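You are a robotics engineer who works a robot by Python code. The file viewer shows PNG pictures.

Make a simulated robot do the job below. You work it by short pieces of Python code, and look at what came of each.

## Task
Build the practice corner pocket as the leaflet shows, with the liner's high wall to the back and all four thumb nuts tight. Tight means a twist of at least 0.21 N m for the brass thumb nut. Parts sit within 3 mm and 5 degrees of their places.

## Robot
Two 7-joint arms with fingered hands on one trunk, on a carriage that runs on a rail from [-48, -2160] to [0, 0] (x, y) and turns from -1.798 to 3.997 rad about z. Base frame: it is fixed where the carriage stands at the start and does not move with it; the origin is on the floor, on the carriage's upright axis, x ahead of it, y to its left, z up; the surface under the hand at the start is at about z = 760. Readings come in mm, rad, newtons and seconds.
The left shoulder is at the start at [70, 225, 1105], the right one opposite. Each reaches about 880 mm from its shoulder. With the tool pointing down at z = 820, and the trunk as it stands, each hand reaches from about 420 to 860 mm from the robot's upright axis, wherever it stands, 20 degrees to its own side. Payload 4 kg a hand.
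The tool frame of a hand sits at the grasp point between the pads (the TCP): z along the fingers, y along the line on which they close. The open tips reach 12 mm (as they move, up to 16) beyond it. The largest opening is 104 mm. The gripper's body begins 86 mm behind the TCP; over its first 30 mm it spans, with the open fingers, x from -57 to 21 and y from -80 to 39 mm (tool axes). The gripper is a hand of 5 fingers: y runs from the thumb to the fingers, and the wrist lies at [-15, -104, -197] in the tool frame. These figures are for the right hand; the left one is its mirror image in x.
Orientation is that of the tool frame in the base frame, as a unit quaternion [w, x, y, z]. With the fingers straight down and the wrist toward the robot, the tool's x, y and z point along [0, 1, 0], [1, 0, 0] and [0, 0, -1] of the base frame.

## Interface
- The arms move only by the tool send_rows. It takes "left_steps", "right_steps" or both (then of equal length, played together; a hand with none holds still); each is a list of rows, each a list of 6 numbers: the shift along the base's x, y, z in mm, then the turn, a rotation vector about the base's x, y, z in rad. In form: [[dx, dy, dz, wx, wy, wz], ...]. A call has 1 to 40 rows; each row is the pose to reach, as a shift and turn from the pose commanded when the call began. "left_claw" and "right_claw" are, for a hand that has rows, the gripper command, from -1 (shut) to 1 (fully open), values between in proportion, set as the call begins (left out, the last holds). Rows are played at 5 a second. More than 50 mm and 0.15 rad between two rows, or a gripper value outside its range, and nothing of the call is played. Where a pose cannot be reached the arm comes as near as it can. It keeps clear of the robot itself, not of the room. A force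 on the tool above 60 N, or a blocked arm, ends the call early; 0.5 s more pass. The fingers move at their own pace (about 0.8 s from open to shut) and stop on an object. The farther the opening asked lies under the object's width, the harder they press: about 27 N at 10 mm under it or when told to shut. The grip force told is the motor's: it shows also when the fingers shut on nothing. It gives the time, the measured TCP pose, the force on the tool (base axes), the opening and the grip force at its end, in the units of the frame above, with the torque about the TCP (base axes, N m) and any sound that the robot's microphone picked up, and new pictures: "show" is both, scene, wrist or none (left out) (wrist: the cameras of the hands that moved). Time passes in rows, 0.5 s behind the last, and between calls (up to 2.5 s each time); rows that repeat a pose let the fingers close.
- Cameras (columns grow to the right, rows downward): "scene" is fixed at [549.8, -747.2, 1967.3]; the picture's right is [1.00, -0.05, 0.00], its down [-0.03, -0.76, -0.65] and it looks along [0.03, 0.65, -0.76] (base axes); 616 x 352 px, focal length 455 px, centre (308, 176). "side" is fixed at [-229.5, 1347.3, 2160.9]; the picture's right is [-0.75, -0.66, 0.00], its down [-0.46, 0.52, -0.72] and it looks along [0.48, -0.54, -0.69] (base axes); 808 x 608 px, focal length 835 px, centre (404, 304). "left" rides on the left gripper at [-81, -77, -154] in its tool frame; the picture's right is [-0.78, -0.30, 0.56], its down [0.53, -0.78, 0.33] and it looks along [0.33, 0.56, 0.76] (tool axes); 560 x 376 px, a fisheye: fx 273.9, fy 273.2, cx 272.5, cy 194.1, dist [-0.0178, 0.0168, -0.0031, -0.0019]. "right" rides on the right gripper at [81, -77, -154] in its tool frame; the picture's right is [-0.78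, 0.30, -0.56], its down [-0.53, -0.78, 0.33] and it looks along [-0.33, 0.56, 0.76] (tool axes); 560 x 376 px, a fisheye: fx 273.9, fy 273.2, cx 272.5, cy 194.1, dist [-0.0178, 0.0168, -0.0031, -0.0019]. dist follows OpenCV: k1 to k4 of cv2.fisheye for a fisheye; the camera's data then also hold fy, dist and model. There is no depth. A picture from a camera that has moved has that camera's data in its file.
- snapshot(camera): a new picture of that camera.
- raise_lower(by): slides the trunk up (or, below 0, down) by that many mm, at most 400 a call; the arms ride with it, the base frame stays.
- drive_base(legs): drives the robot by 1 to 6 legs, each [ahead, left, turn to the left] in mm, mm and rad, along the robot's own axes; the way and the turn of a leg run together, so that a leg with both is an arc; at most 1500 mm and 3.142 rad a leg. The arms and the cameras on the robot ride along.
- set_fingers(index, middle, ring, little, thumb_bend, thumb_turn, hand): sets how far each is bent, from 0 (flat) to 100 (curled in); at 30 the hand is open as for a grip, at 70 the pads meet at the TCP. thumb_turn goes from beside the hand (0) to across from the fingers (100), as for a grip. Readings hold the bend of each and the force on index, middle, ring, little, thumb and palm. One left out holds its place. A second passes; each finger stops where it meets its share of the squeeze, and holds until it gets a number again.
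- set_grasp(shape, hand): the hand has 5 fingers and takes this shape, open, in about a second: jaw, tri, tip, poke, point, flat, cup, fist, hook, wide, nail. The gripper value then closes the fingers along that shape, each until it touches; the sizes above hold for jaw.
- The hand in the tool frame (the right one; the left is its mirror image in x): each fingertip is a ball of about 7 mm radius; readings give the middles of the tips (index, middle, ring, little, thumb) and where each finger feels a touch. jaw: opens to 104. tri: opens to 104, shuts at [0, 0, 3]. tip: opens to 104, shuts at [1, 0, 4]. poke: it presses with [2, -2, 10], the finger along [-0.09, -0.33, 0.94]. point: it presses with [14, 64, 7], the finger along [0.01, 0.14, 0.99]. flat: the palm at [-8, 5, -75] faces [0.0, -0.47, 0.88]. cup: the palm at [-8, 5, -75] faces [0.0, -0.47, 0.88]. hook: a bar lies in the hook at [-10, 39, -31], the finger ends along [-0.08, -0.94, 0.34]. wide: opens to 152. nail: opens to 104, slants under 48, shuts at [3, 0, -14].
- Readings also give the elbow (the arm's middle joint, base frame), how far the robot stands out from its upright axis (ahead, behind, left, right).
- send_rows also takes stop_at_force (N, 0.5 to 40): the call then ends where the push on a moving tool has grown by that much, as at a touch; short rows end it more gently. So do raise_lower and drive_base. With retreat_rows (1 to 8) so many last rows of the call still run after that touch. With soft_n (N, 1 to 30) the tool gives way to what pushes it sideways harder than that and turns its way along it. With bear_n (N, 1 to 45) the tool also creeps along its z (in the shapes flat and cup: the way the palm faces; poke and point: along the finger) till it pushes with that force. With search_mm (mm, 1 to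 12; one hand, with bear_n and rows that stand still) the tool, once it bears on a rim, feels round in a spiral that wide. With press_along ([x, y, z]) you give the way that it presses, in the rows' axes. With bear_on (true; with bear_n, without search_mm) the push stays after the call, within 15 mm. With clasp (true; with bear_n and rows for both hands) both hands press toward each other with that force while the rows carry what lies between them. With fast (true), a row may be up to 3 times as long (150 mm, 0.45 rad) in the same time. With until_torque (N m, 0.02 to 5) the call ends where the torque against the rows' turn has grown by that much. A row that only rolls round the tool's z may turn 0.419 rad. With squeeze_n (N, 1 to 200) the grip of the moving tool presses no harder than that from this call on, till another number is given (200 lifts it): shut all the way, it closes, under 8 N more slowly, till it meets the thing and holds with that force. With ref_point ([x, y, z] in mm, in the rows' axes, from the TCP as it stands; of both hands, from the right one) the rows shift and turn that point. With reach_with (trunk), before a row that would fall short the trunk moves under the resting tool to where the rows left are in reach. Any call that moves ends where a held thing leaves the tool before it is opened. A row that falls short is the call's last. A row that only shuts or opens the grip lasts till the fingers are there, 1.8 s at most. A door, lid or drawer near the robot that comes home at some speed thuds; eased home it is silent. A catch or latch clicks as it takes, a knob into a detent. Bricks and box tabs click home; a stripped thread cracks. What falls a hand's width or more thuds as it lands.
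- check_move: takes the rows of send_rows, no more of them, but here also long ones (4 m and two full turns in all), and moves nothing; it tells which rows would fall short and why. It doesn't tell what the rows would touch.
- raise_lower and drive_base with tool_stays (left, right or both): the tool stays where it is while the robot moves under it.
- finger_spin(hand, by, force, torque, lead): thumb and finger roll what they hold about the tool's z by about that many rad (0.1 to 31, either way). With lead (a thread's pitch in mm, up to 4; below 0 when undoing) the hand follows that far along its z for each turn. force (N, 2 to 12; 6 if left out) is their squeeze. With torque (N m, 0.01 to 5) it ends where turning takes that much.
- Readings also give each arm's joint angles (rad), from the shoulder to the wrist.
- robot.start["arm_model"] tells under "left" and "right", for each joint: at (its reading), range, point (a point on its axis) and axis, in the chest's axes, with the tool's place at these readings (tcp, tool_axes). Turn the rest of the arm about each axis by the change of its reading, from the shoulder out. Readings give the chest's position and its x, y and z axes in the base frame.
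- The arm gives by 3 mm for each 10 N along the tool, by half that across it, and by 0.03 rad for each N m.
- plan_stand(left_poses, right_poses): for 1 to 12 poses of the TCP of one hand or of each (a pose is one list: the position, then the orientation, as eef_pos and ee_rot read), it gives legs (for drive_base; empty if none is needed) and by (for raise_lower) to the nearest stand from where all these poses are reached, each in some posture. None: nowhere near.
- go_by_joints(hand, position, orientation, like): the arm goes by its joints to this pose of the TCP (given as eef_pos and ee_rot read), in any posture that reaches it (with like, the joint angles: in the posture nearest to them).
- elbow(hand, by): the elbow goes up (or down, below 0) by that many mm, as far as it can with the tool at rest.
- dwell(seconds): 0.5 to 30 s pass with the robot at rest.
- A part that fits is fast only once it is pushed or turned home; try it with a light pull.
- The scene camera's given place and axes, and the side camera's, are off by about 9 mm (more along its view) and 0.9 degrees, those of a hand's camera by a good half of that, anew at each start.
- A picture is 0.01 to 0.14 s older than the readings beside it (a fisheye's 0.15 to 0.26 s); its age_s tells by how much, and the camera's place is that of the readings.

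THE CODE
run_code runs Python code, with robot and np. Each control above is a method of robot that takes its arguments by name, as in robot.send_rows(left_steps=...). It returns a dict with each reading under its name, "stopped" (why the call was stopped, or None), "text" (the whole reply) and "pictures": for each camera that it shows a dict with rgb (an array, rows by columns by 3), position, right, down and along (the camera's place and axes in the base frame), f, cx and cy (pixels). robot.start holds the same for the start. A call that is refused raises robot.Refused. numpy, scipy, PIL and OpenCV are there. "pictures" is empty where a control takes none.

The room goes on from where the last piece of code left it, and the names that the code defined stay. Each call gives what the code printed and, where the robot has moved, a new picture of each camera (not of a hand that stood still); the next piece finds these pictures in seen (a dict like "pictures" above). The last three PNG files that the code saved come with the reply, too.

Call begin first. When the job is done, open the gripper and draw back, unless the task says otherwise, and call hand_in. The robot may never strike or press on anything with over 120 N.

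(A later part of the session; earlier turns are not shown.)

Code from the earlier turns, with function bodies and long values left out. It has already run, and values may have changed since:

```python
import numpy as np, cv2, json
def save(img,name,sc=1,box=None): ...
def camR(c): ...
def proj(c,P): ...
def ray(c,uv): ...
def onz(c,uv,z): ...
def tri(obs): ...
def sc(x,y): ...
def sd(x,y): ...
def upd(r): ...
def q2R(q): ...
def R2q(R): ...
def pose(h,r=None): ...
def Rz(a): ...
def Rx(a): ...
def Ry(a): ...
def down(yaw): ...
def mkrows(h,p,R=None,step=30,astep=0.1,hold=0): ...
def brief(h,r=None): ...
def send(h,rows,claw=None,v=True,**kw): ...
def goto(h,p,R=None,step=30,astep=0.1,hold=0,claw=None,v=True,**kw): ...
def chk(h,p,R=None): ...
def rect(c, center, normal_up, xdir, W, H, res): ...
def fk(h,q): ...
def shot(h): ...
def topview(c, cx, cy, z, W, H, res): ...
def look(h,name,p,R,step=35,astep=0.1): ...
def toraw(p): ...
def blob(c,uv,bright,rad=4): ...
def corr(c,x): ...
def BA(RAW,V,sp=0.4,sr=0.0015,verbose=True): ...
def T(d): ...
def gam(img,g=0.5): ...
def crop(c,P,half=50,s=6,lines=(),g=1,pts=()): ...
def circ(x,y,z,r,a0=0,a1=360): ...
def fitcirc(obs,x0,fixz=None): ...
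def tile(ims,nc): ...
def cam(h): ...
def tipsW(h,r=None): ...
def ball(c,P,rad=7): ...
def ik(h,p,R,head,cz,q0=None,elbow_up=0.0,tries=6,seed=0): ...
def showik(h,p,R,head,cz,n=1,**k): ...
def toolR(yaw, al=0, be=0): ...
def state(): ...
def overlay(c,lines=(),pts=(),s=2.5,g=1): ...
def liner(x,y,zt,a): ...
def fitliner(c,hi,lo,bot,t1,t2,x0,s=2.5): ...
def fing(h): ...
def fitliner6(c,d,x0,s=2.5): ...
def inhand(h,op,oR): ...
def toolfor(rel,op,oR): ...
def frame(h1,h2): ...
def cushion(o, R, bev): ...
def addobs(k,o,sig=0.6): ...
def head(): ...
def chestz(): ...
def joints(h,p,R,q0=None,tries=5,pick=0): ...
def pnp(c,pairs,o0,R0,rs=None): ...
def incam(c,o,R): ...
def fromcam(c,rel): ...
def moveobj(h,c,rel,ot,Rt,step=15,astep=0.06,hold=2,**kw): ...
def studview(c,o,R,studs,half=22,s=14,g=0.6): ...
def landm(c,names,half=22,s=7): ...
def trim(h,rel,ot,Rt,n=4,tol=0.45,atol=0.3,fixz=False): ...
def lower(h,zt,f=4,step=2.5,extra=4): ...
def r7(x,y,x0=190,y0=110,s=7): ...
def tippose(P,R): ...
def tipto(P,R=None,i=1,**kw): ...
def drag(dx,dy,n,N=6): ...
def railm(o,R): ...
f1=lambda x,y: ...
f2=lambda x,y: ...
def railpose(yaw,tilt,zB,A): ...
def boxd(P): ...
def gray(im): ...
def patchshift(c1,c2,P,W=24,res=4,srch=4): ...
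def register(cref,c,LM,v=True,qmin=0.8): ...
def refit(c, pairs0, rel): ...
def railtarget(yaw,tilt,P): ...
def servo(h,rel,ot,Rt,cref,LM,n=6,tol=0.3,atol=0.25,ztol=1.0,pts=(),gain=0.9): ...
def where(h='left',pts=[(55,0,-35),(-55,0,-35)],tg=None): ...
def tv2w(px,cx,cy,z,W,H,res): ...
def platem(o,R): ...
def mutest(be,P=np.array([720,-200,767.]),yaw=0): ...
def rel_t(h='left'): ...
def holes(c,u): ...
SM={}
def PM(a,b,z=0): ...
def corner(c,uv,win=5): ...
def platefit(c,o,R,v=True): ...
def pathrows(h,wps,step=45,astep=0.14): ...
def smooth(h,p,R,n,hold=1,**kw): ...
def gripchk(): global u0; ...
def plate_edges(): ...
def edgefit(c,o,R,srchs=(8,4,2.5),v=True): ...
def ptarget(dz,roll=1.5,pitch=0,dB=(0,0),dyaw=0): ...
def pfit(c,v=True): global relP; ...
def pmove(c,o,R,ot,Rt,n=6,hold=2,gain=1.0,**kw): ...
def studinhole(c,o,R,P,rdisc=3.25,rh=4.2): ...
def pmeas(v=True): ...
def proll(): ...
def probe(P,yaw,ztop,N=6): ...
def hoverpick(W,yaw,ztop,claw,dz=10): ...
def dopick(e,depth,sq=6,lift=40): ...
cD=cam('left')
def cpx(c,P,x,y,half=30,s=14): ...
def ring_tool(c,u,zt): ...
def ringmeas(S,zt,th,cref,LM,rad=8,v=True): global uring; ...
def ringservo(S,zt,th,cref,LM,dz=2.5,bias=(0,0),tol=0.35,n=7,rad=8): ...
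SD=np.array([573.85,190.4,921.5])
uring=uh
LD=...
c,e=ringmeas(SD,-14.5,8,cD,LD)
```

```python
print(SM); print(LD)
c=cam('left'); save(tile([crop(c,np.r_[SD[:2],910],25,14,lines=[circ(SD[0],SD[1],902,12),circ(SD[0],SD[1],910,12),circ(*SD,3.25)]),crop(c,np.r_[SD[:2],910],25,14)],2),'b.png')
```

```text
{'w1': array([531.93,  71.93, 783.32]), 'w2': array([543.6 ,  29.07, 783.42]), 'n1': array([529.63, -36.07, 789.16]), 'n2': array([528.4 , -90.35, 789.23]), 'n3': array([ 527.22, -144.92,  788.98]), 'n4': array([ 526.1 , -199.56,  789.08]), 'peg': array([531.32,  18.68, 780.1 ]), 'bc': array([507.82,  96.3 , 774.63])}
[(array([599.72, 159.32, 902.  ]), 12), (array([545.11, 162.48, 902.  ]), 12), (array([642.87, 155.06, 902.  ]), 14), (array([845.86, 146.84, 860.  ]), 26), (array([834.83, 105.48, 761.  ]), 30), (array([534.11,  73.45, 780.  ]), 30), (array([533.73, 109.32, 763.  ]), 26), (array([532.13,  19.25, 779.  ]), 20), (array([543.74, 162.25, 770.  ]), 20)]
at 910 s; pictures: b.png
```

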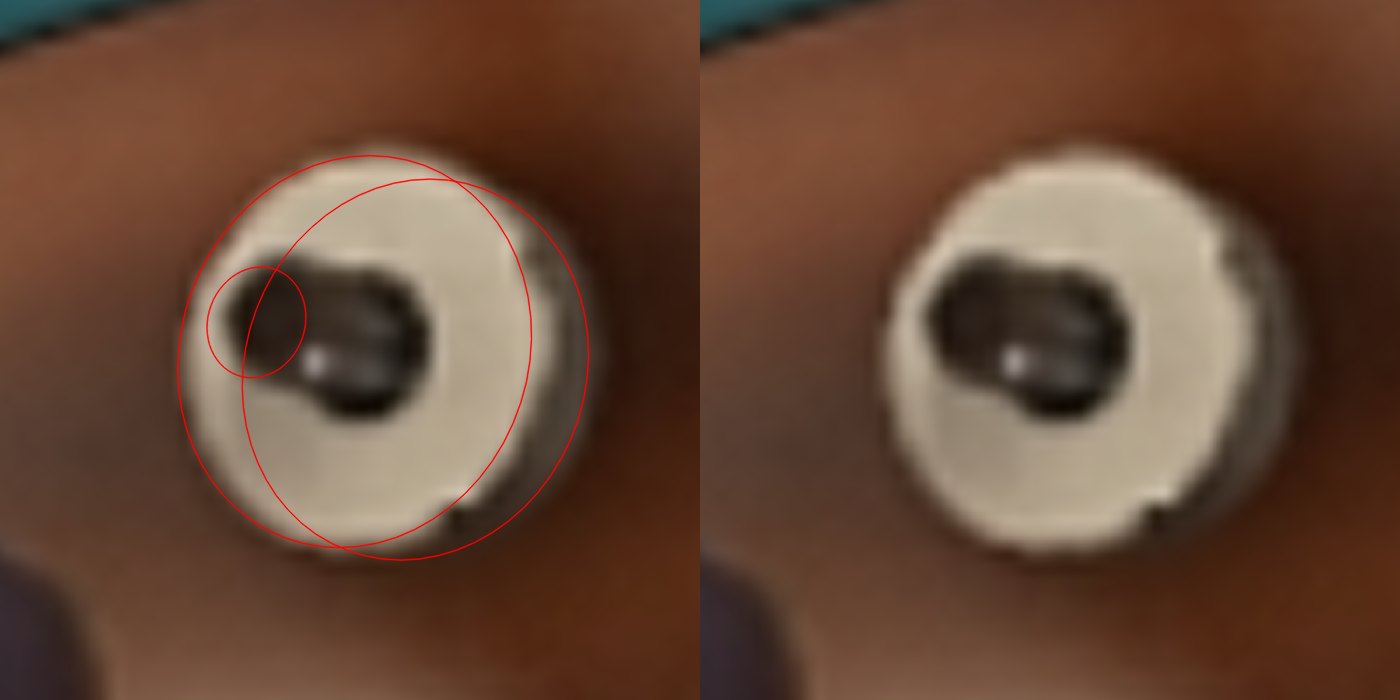

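```python
for yaw in(-15,0):
    chk('left',[532,72,775],toolR(yaw))
```

```text
every row is in reach
left fingertips at the last pose, as now bent (base frame): [[558.0, 64.0, 789.0], [530.0, 82.0, 822.0], [531.0, 99.0, 831.0], [533.0, 110.0, 837.0], [504.0, 78.0, 790.0]]
every row is in reach
left fingertips at the last pose, as now bent (base frame): [[560.0, 71.0, 789.0], [528.0, 82.0, 822.0], [525.0, 98.0, 831.0], [524.0, 110.0, 837.0], [504.0, 71.0, 790.0]]
at 910 s; pictures: scene, side
```

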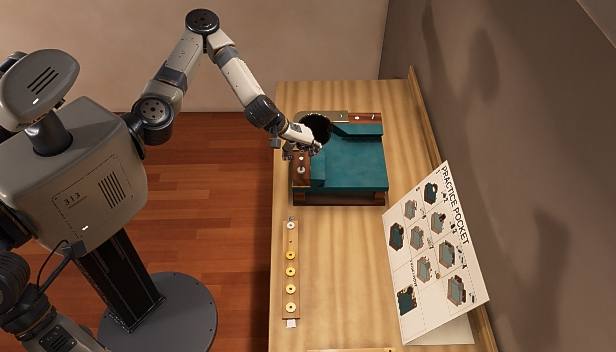

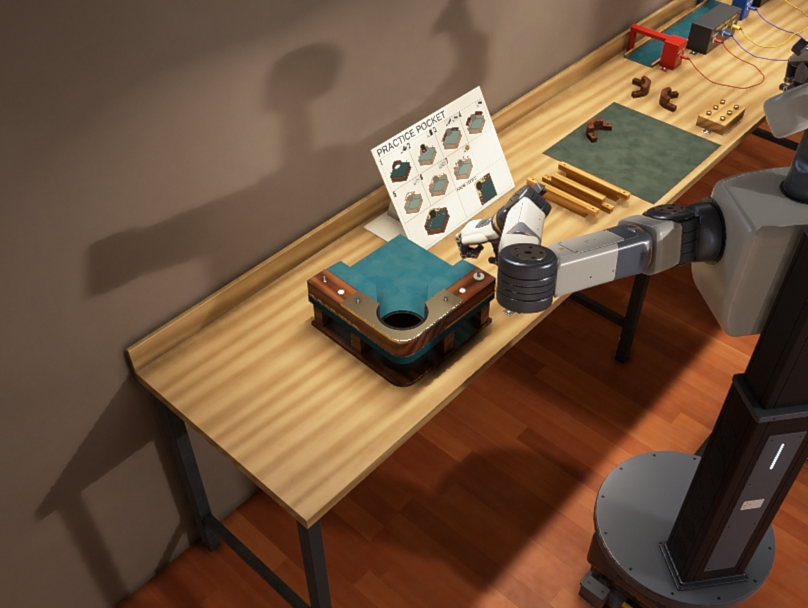

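```python
R=toolR(-15)
send('left',pathrows('left',[([532,72,956],R),([532,72,840],R)],step=35,astep=0.1),claw=-0.3)
c,w,e=hoverpick(SM['w1'],-15,781,-0.3,dz=6); brief('left'); rel_t()
save(crop(c,w,50,9,pts=[w]),'b.png')
```

```text
left t 911.3 pos [539.4  88.6 957. ] z [-0.  0. -1.] yaw -11.8 F [0.1, 0.2, 0.4] T [-0.01, 0.0, 0.02] w 36.2 g 0.2 stop None
   >> left hand out of reach, approached as far as the arm can: row 5 (row 5: joint 4 at its end (1 is at the shoulder); short by 18.0 mm and 0.052 rad)
seen [533.14  73.44 781.  ] err [2.72 3.74]
left t 914.1 pos [530.9  71.6 784.6] z [-0. -0. -1.] yaw -15.3 F [0.3, -0.5, 0.2] T [-0.03, 0.04, 0.0] w 36.2 g 0.1 stop None
   touch-tip None ff [0.1, 0.1, 0.1, 0.1, 0.1, 0.0] tips [[-2.4, 26.2, -14.1], [9.7, -4.0, -47.3], [-1.6, -26.2, -14.6]]
at 914 s; pictures: scene, left, side, b.png
```

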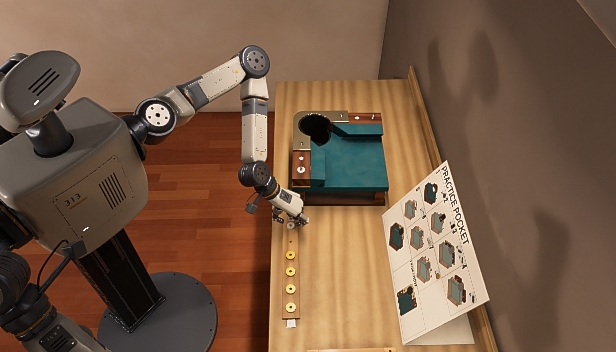

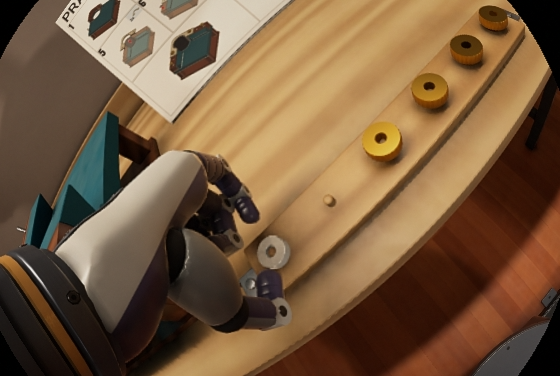

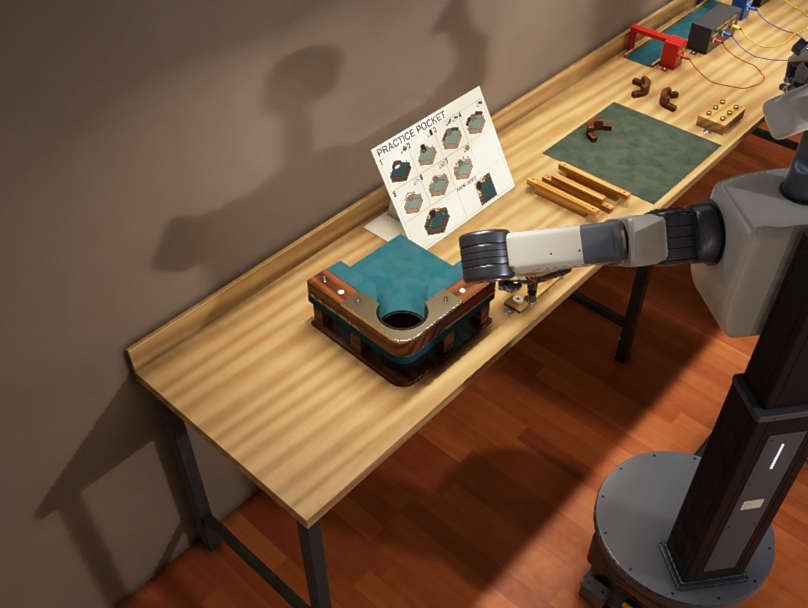

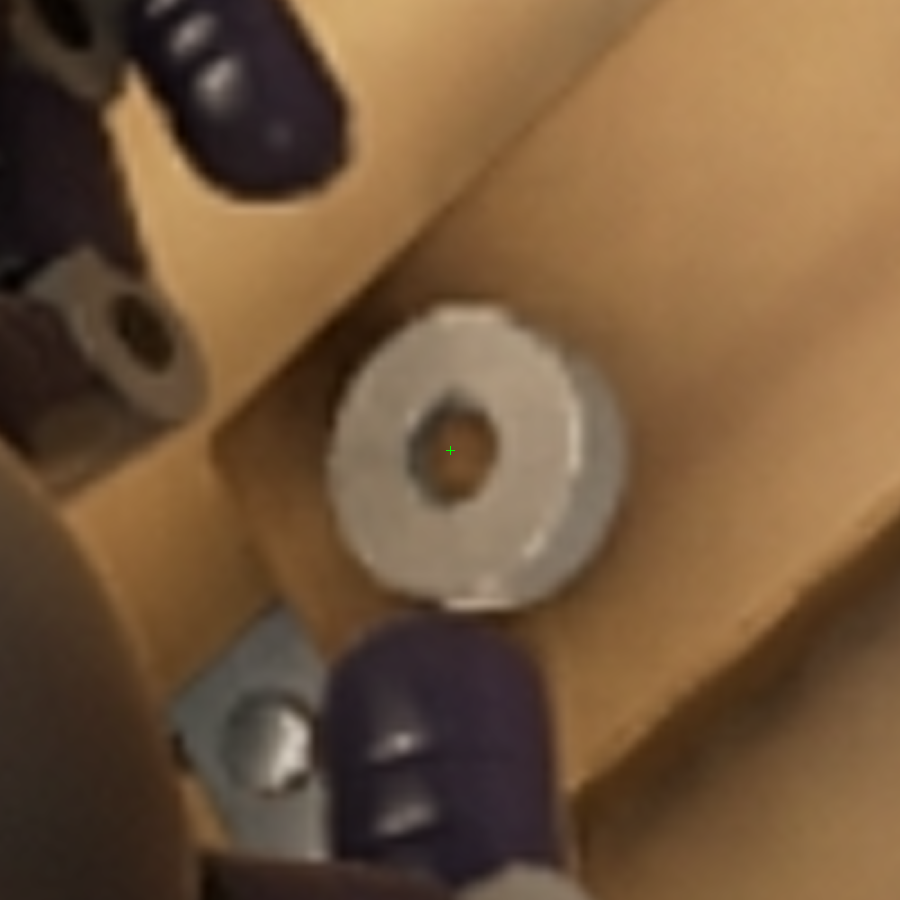

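```python
send('left',[[e[0]*0.8,e[1]*0.8,-2,0,0,0],[e[0]*0.8,e[1]*0.8,-4,0,0,0],[e[0]*0.8,e[1]*0.8,-6,0,0,0]]+[[e[0]*0.8,e[1]*0.8,-6,0,0,0]]*3,claw=-0.38); rel_t()
c=cam('left'); u=blob(c,blob(c,proj(c,w)[0],False,rad=10),False,rad=8); w2_=onz(c,u,781); print(w2_, tipsW('left')[[0,4]].mean(0))
send('left',[[0,0,-1.3*(i+1),0,0,0] for i in range(11)]+[[0,0,-14.3,0,0,0]]*2,stop_at_force=2); rel_t()
c=cam('left'); u=blob(c,blob(c,proj(c,w)[0],False,rad=10),False,rad=8); print(u,ring_tool(c,u,-14.5)); save(crop(c,w,50,9,pts=[w]),'b.png')
```

```text
left t 915.4 pos [532.9  76.1 780.5] z [-0. -0. -1.] yaw -15.3 F [-0.1, -0.4, 0.2] T [-0.01, 0.01, -0.04] w 32.0 g 0.1 stop None
   touch-tip None ff [0.0, 0.1, 0.0, 0.1, 0.1, 0.1] tips [[-1.6, 24.4, -13.7], [9.7, -4.0, -47.3], [-1.9, -23.8, -14.4]]
[533.82  72.09 781.  ] [532.77  74.37 794.55]
left t 918.5 pos [533.5  77.1 767.2] z [-0. -0. -1.] yaw -15.3 F [0.6, 0.4, -0.3] T [-0.01, 0.01, -0.01] w 32.0 g 0.1 stop None
   touch-tip None ff [0.2, 0.1, 0.1, 0.0, 0.0, 0.0] tips [[-1.6, 24.4, -13.7], [9.7, -4.0, -47.3], [-1.9, -23.8, -14.4]]
[260.72 244.69] [ -5.     1.29 -14.5 ]
at 919 s; pictures: scene, left, side, b.png
```

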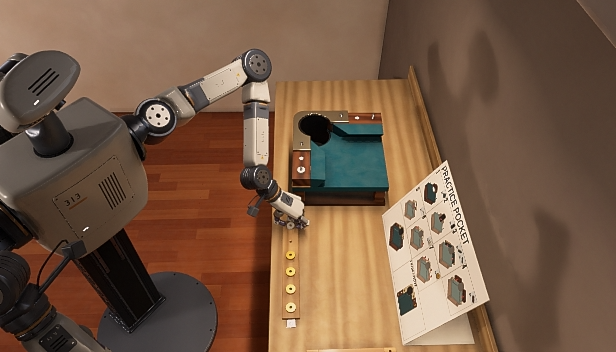

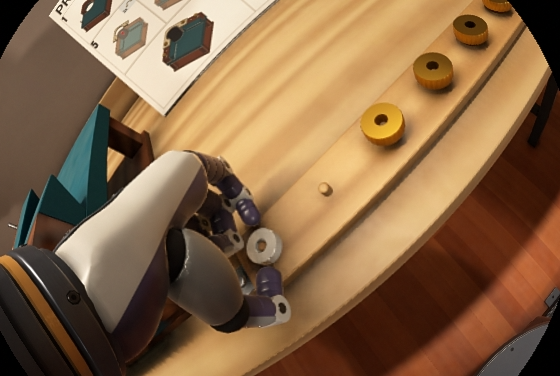

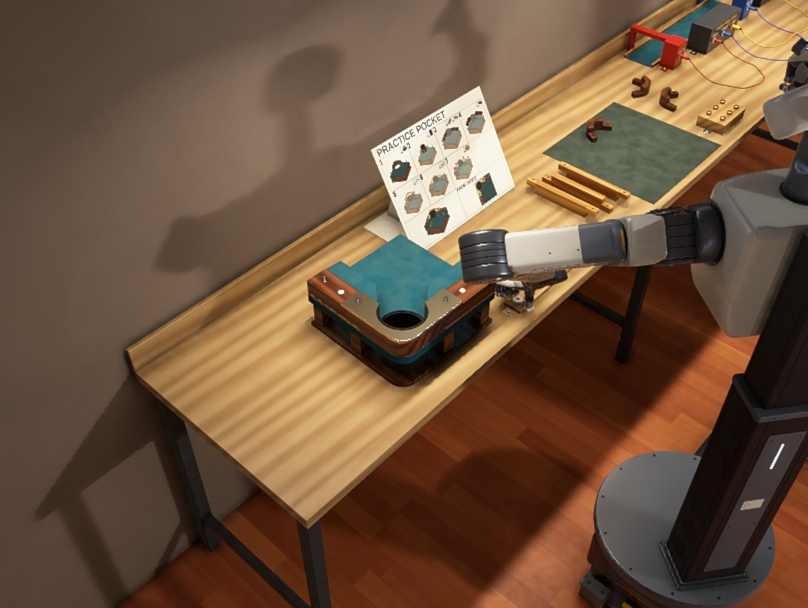

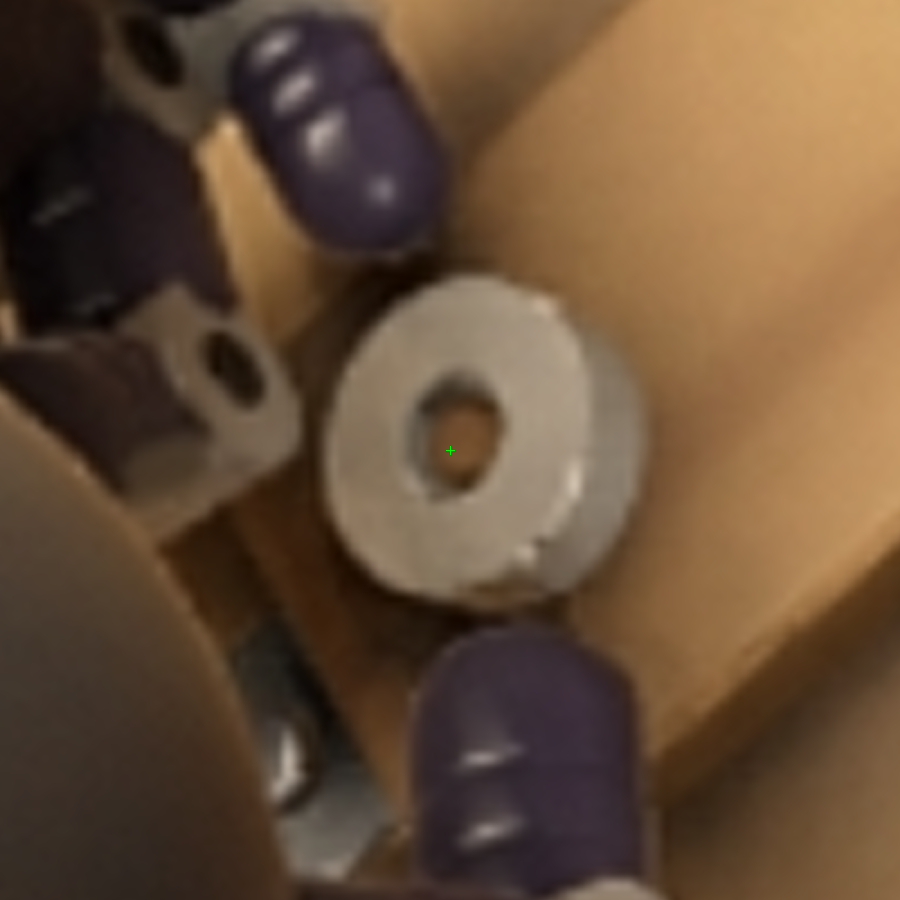

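```python
d=pose('left')[1]@np.array([-2.3,1.8,0])
send('left',[[d[0],d[1],0,0,0,0]]*3+[[d[0],d[1],-0.8*(i+1),0,0,0] for i in range(5)]+[[d[0],d[1],-4,0,0,0]]*2,stop_at_force=2); rel_t()
c=cam('left'); u=blob(c,blob(c,proj(c,w)[0],False,rad=10),False,rad=8); print(u,ring_tool(c,u,-14.5)); save(crop(c,w,50,9,pts=[w]),'b.png')
```

```text
left t 920.4 pos [536.1  73.8 766. ] z [-0. -0. -1.] yaw -15.2 F [0.1, 0.0, 0.1] T [0.02, -0.03, -0.01] w 32.5 g 0.0 stop stopped in row 7 (left hand): the force on the tool changed by as much as was asked; the commanded pose now lies on the row's line, as far along as the tool got
   touch-tip [[-4.4, -4.2, 8.4], None, None, None, None] ff [0.7, 0.0, 0.0, 0.1, 0.1, 0.0] tips [[-1.7, 23.8, -14.2], [9.7, -4.0, -47.3], [-1.9, -23.8, -14.4]]
[257.92 249.56] [ -0.78  -3.1  -14.5 ]
at 920 s; pictures: scene, left, side, b.png
```

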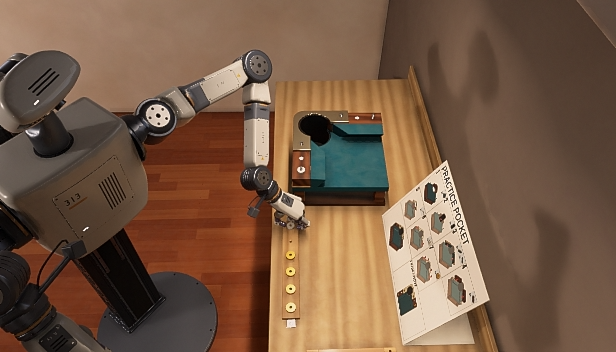

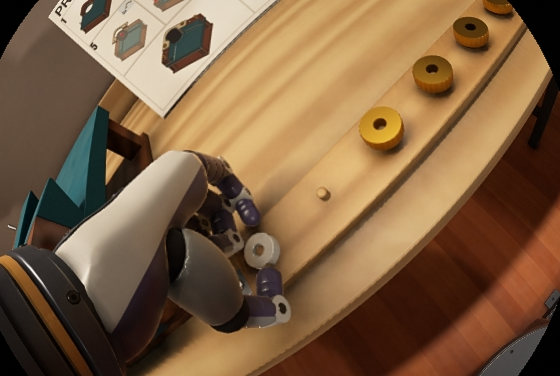

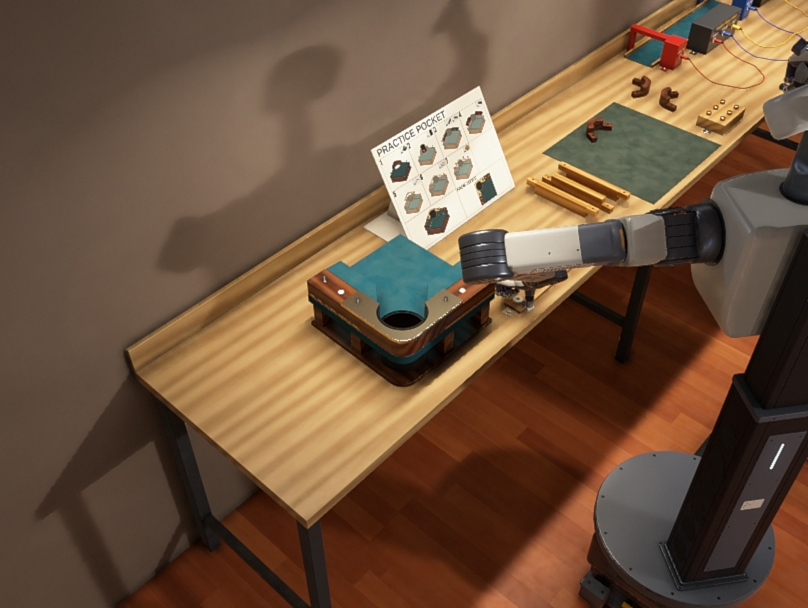

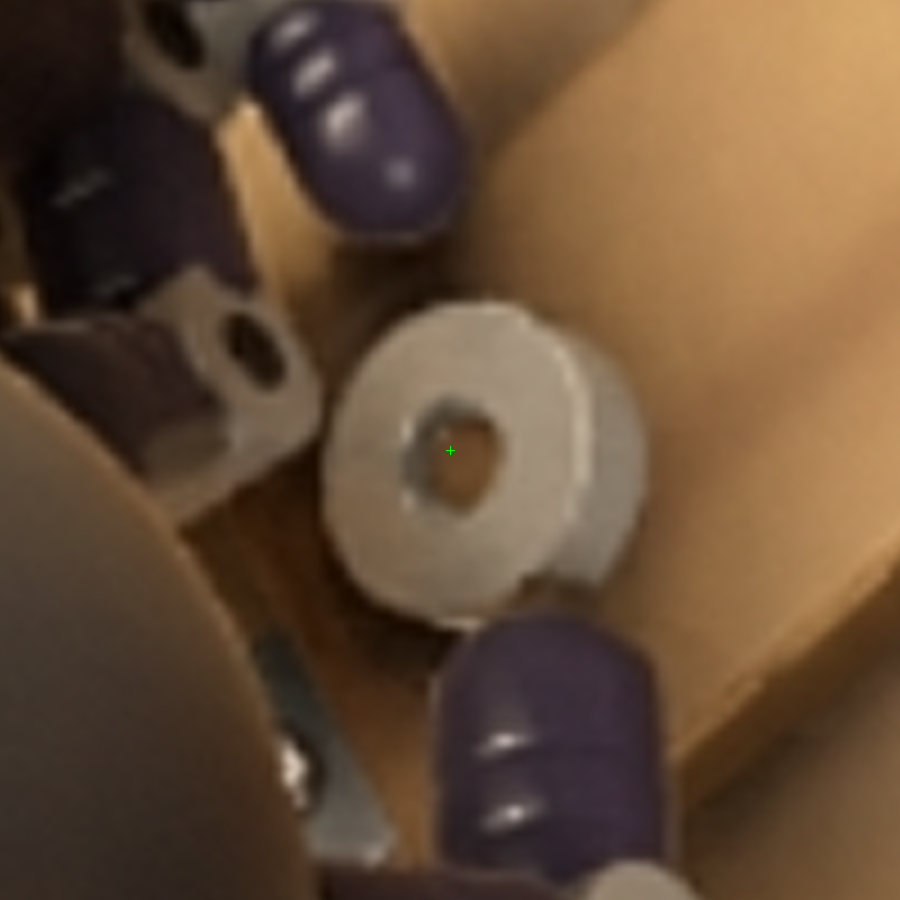

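```python
d=pose('left')[1]@np.array([0.6,-1.5,0])
send('left',[[d[0],d[1],0.3,0,0,0]]*4)
c=cam('left'); u=blob(c,blob(c,proj(c,w)[0],False,rad=10),False,rad=8); q=ring_tool(c,u,-14.5); print(u,q)
if abs(q[0]+2)<1.3 and abs(q[1]+0.8)<1.8:
    send('left',[[0,0,0,0,0,0]]*7,claw=-1,squeeze_n=6); rel_t()
    send('left',[[0,0,2*(i+1),0,0,0] for i in range(8)]+[[0,0,24,0,0,0],[0,0,32,0,0,0],[0,0,40,0,0,0],[0,0,40,0,0,0]]); rel_t()
    c=cam('left'); uring=blob(c,blob(c,uring,False,rad=9),False,rad=8); print(uring,ring_tool(c,uring,-14.5))
save(c,'b.png',9,(210,195,310,295))
```

```text
left t 921.6 pos [533.6  73.8 766.6] z [-0. -0. -1.] yaw -15.2 F [-0.5, 0.8, 0.0] T [0.02, -0.05, 0.03] w 32.5 g 0.1 stop None
[258.49 246.22] [ -1.39  -0.15 -14.5 ]
left t 923.9 pos [533.7  73.7 766.6] z [-0. -0. -1.] yaw -15.2 F [-0.1, 0.3, 1.7] T [0.01, -0.01, -0.05] w 18.3 g 6.0 stop None
   touch-tip [[1.1, -4.5, 2.7], None, None, None, [1.1, 5.7, 2.4]] ff [6.3, 0.0, 0.1, 0.0, 6.3, 0.0] tips [[-3.1, 16.0, -13.9], [9.4, -2.1, -57.8], [-3.4, -17.7, -15.4]]
left t 926.5 pos [533.7  75.  806.4] z [-0. -0. -1.] yaw -15.2 F [0.7, 0.0, 0.3] T [0.0, 0.04, 0.04] w 17.8 g 5.9 stop None
   touch-tip [[1.0, -4.8, 1.7], None, None, None, [1.6, 5.4, 2.3]] ff [6.2, 0.0, 0.0, 0.0, 6.2, 0.0] tips [[-3.5, 15.7, -13.5], [9.4, -2.1, -57.8], [-3.4, -17.7, -15.4]]
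[259.12 243.7 ] [ -3.52   0.87 -14.5 ]
at 927 s; pictures: scene, left, side, b.png
```

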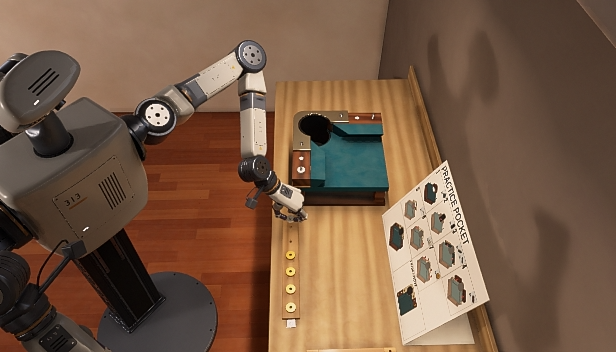

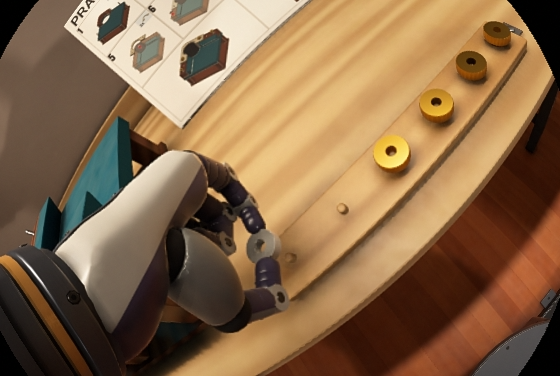

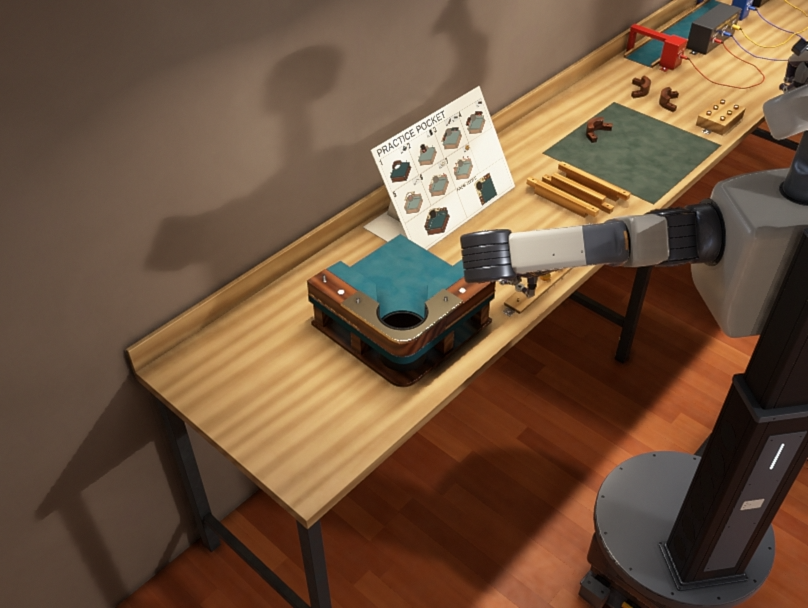

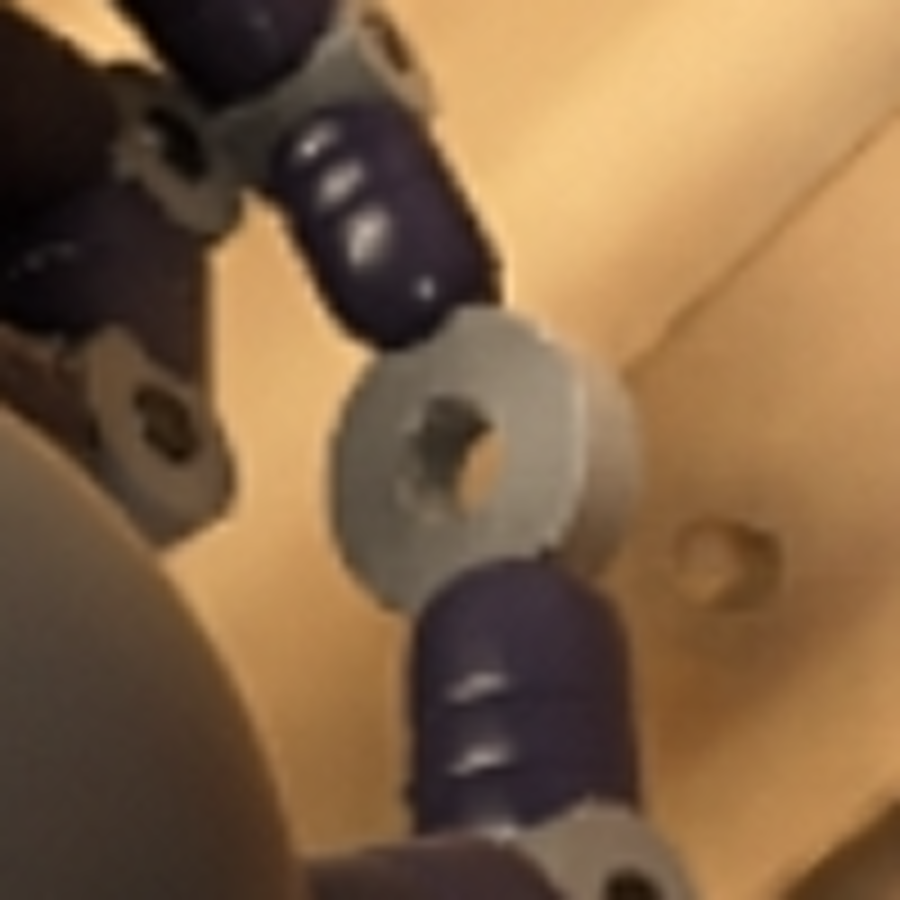

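```python
def path(h,wps,step=30,astep=0.08,hold=2,**kw):
    rows=pathrows(h,wps,step,astep); rows+= [rows[-1]]*hold; assert len(rows)<=40,len(rows)
    r=robot.check_move(**{h+'_steps':rows})
    if 'every row is in reach' not in r['text']: print(r['text']); raise RuntimeError('not in reach')
    r=send(h,rows,**kw)
    if r['stopped'] or 'out of reach' in r['text']: raise RuntimeError('fell short')
    return r
SA=np.array([830.3,422.8,921.5]); R=toolR(27); hp=SA+24*R[:,0]-R@np.array([-3,-0.5,-6.5])
path('left',[([545,75,870],toolR(-15)),([590,80,965],toolR(-8)),([hp[0],hp[1],965],R)],step=25); rel_t()
path('left',[([hp[0],hp[1],hp[2]+7],R)],step=8,hold=4); rel_t()
cA=cam('left'); save(overlay(cA,pts=[SA]),'a.png'); save(crop(cA,SA,30,14,lines=[circ(*SA,3.25)]),'b.png')
```

```text
left t 932.5 pos [818.9 445.2 961.7] z [ 0. -0. -1.] yaw 26.9 F [0.4, 0.1, 0.6] T [0.01, 0.0, 0.03] w 17.7 g 5.9 stop None
   touch-tip [[1.1, -4.6, 2.6], None, None, None, [1.2, 5.3, 1.9]] ff [6.1, 0.1, 0.0, 0.1, 6.1, 0.0] tips [[-3.5, 15.7, -13.5], [9.4, -2.1, -57.8], [-3.4, -17.7, -15.4]]
left t 934.4 pos [818.7 449.4 925.2] z [-0.  0. -1.] yaw 27.1 F [-0.6, 0.4, -0.1] T [0.01, 0.0, 0.02] w 17.7 g 5.9 stop None
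   touch-tip [[1.9, -4.0, 2.2], None, None, None, [0.9, 5.9, 1.4]] ff [6.1, 0.0, 0.1, 0.0, 6.1, 0.0] tips [[-3.5, 15.7, -13.5], [9.4, -2.1, -57.8], [-3.4, -17.7, -15.4]]
at 934 s; pictures: scene, left, side, a.png, b.png
```

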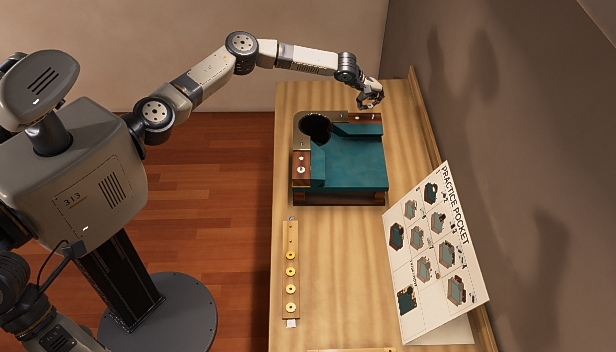

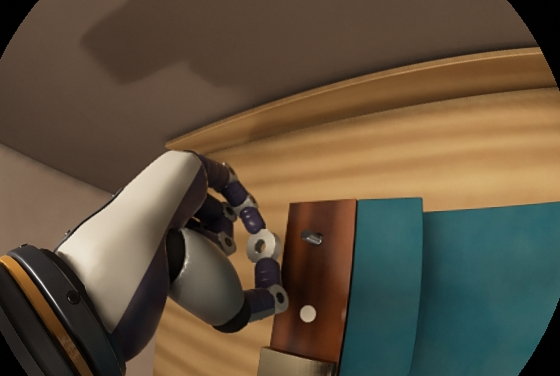

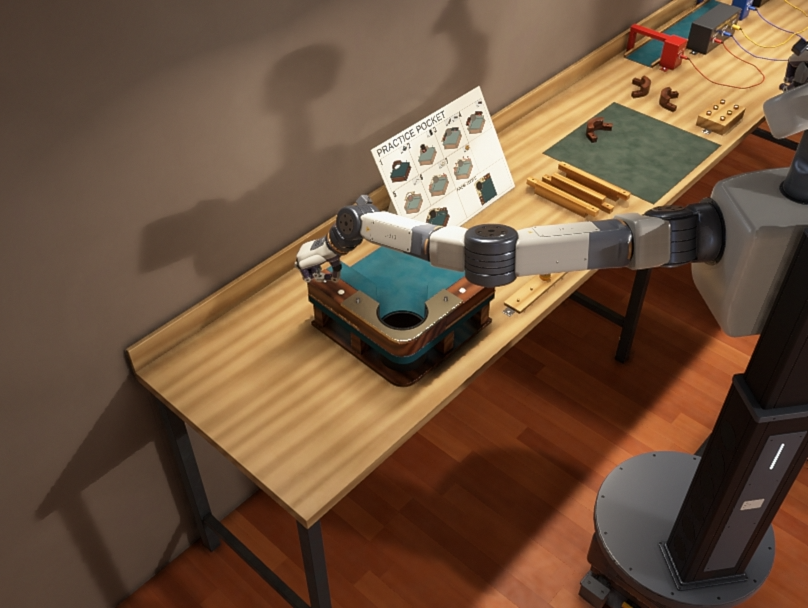

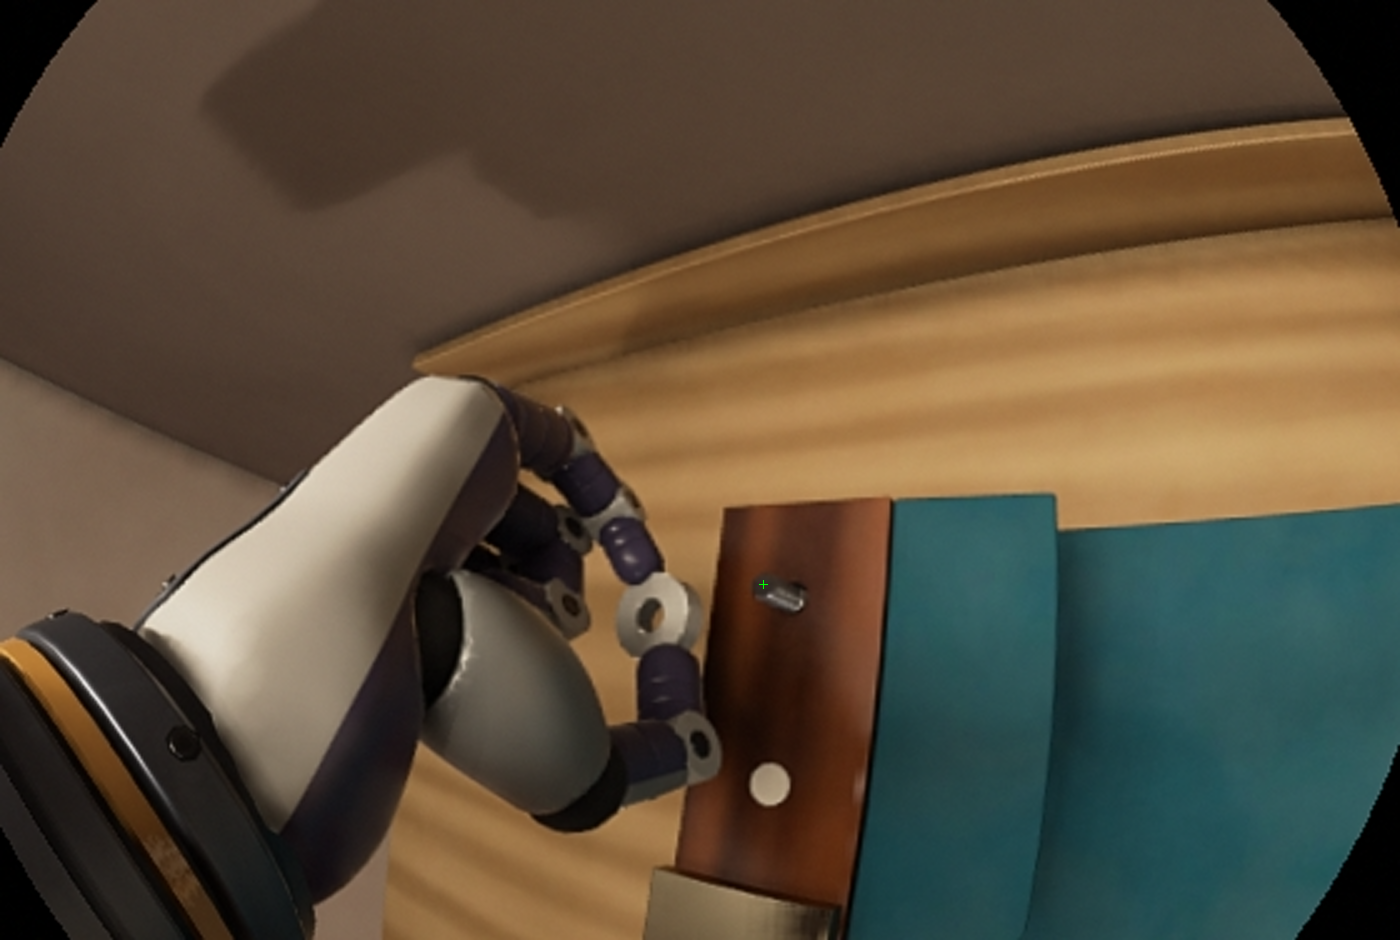

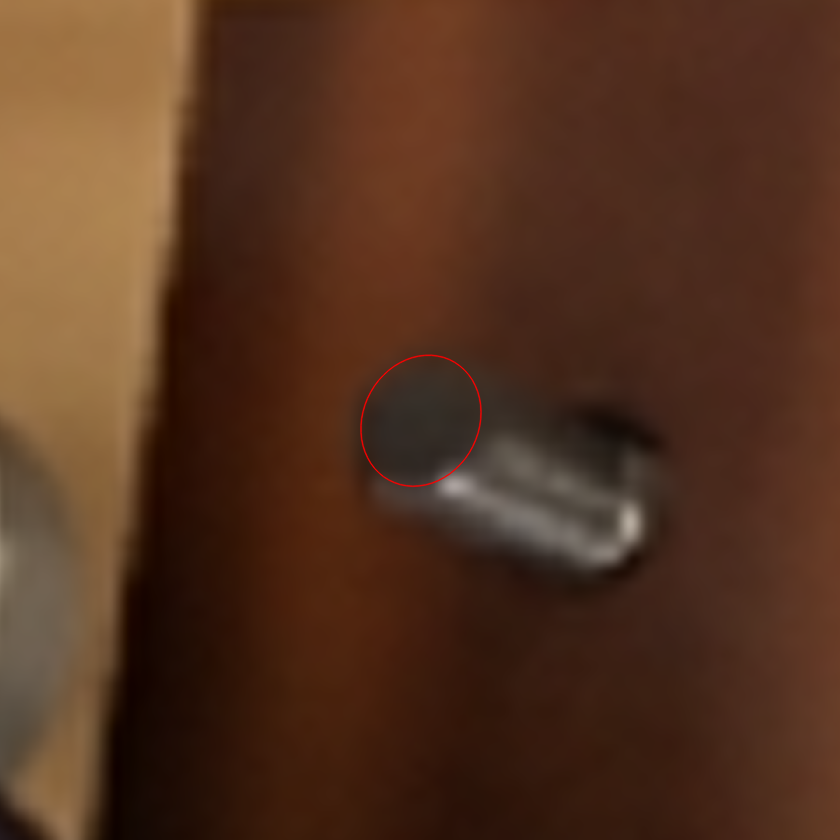

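```python
SA=onz(cA,cpx(cA,SA,422,426),921.5); print(SA)
LA=[(onz(cA,toraw(p),z),W) for p,z,W in [((890,499),902,14),((1054,494),902,14),((770,785),902,20),((724,508),902,12),((838,908),909,10),((872,700),902,14),((1059,531),880,10)]]
LA=[LA[i] for i in(0,1,2,3,4)]
uring=np.array([260.,246.])
R=pose('left')[1]; d=-14*R[:,0]
send('left',[[d[0]*k,d[1]*k,0,0,0,0] for k in(0.33,0.66,1,1,1)])
c=cam('left'); c2=register(cA,c,LA); save(overlay(c2,pts=[SA]+[p for p,_ in LA]),'a.png')
```

```text
[830.   422.67 921.5 ]
left t 935.5 pos [825.6 436.2 923.8] z [-0.  0. -1.] yaw 27.1 F [0.0, -0.2, -0.1] T [-0.02, 0.04, 0.0] w 17.7 g 6.5 stop None
   lm [858. 393. 902.] [ 1.92 -0.3 ] 0.99
   lm [854. 346. 902.] [ 2.1  -0.89] 0.99
   lm [775. 426. 902.] [ 1.61 -0.31] 0.97
   lm [862. 449. 902.] [ 1.97 -0.47] 0.99
   lm [744. 399. 909.] None 0.0
   reg [-0.25  1.86  0.46] [ 0.43  0.77 -0.36] rms px 0.17 4
at 936 s; pictures: scene, left, side, a.png
```

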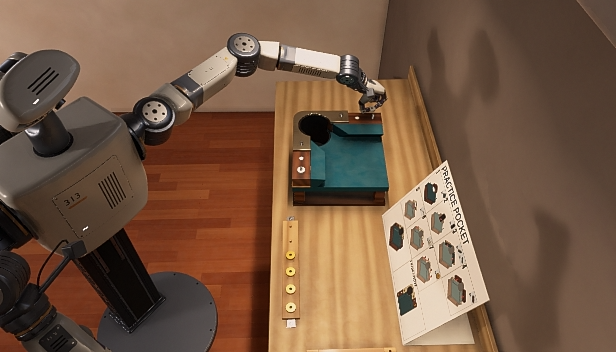

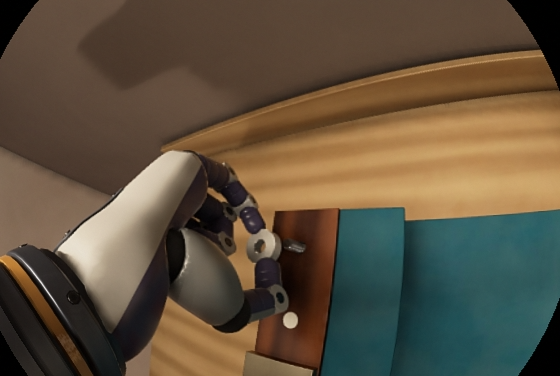

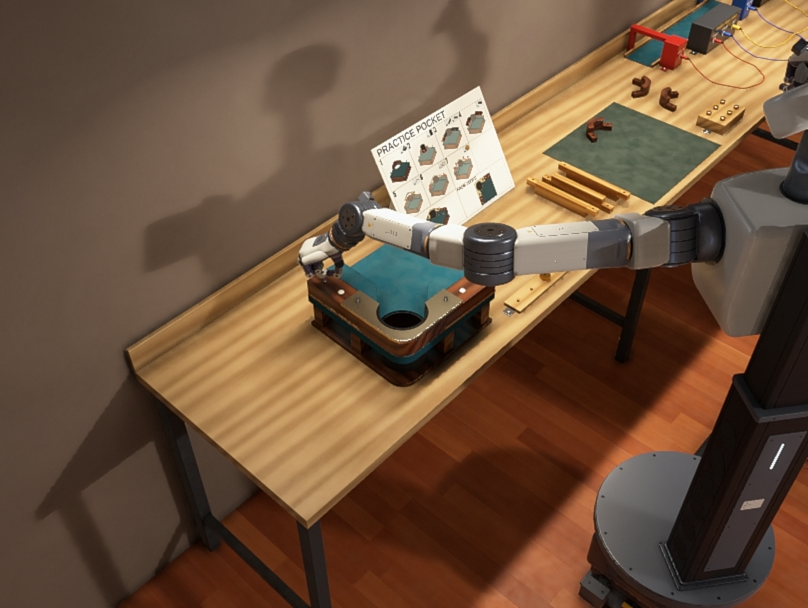

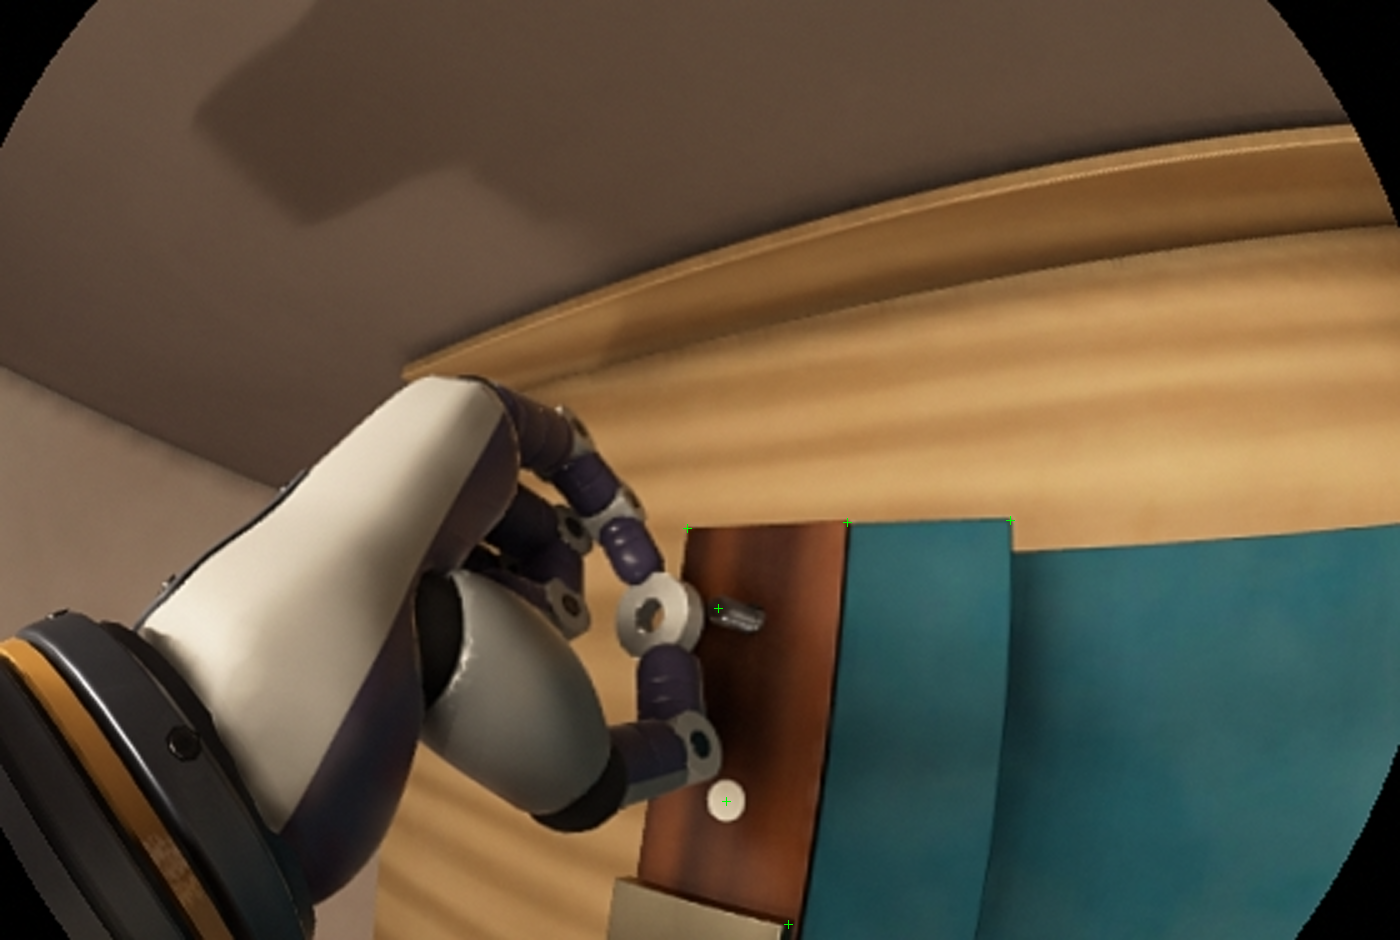

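```python
LA=LA[:4]+[(onz(cA,toraw((653,868)),909),10)]
c,e=ringservo(SA,-14.5,8,cA,LA,dz=2.5,tol=0.35,n=7)
register(cA,cam('left'),LA); save(crop(c,SA,40,11,pts=[SA]),'b.png'); print(uring)
```

```text
off [-5.06 11.83  8.28] ring in tool [-2.7 -0.3 -6.5] F [0.0, -0.2, -0.1]
  off [-0.58 -0.22  1.61] ring in tool [-3.2  0.1 -6.5] F [-1.0, 0.4, 0.3]
  off [-0.56 -1.03  3.05] ring in tool [-4.1  0.1 -6.5] F [-0.6, 0.1, 0.7]
  off [ 0.51 -0.38  4.08] ring in tool [-4.2  0.  -6.5] F [0.0, 0.5, -0.2]
  off [-0.2   0.04  1.26] ring in tool [-0.8 -1.1 -6.5] F [0.4, -0.4, -0.6]
   lm [858. 393. 902.] [-0.22  0.7 ] 0.99
   lm [854. 346. 902.] [ 0.12 -0.27] 0.99
   lm [775. 426. 902.] [-0.3   0.73] 0.99
   lm [862. 449. 902.] None 0.0
   lm [745. 458. 909.] [-0.31 -0.35] 0.82
   reg [ 0.26 -0.02  0.41] [-0.26 -0.32 -1.37] rms px 0.43 4
[259.48 246.41]
at 939 s; pictures: scene, left, side, b.png
```

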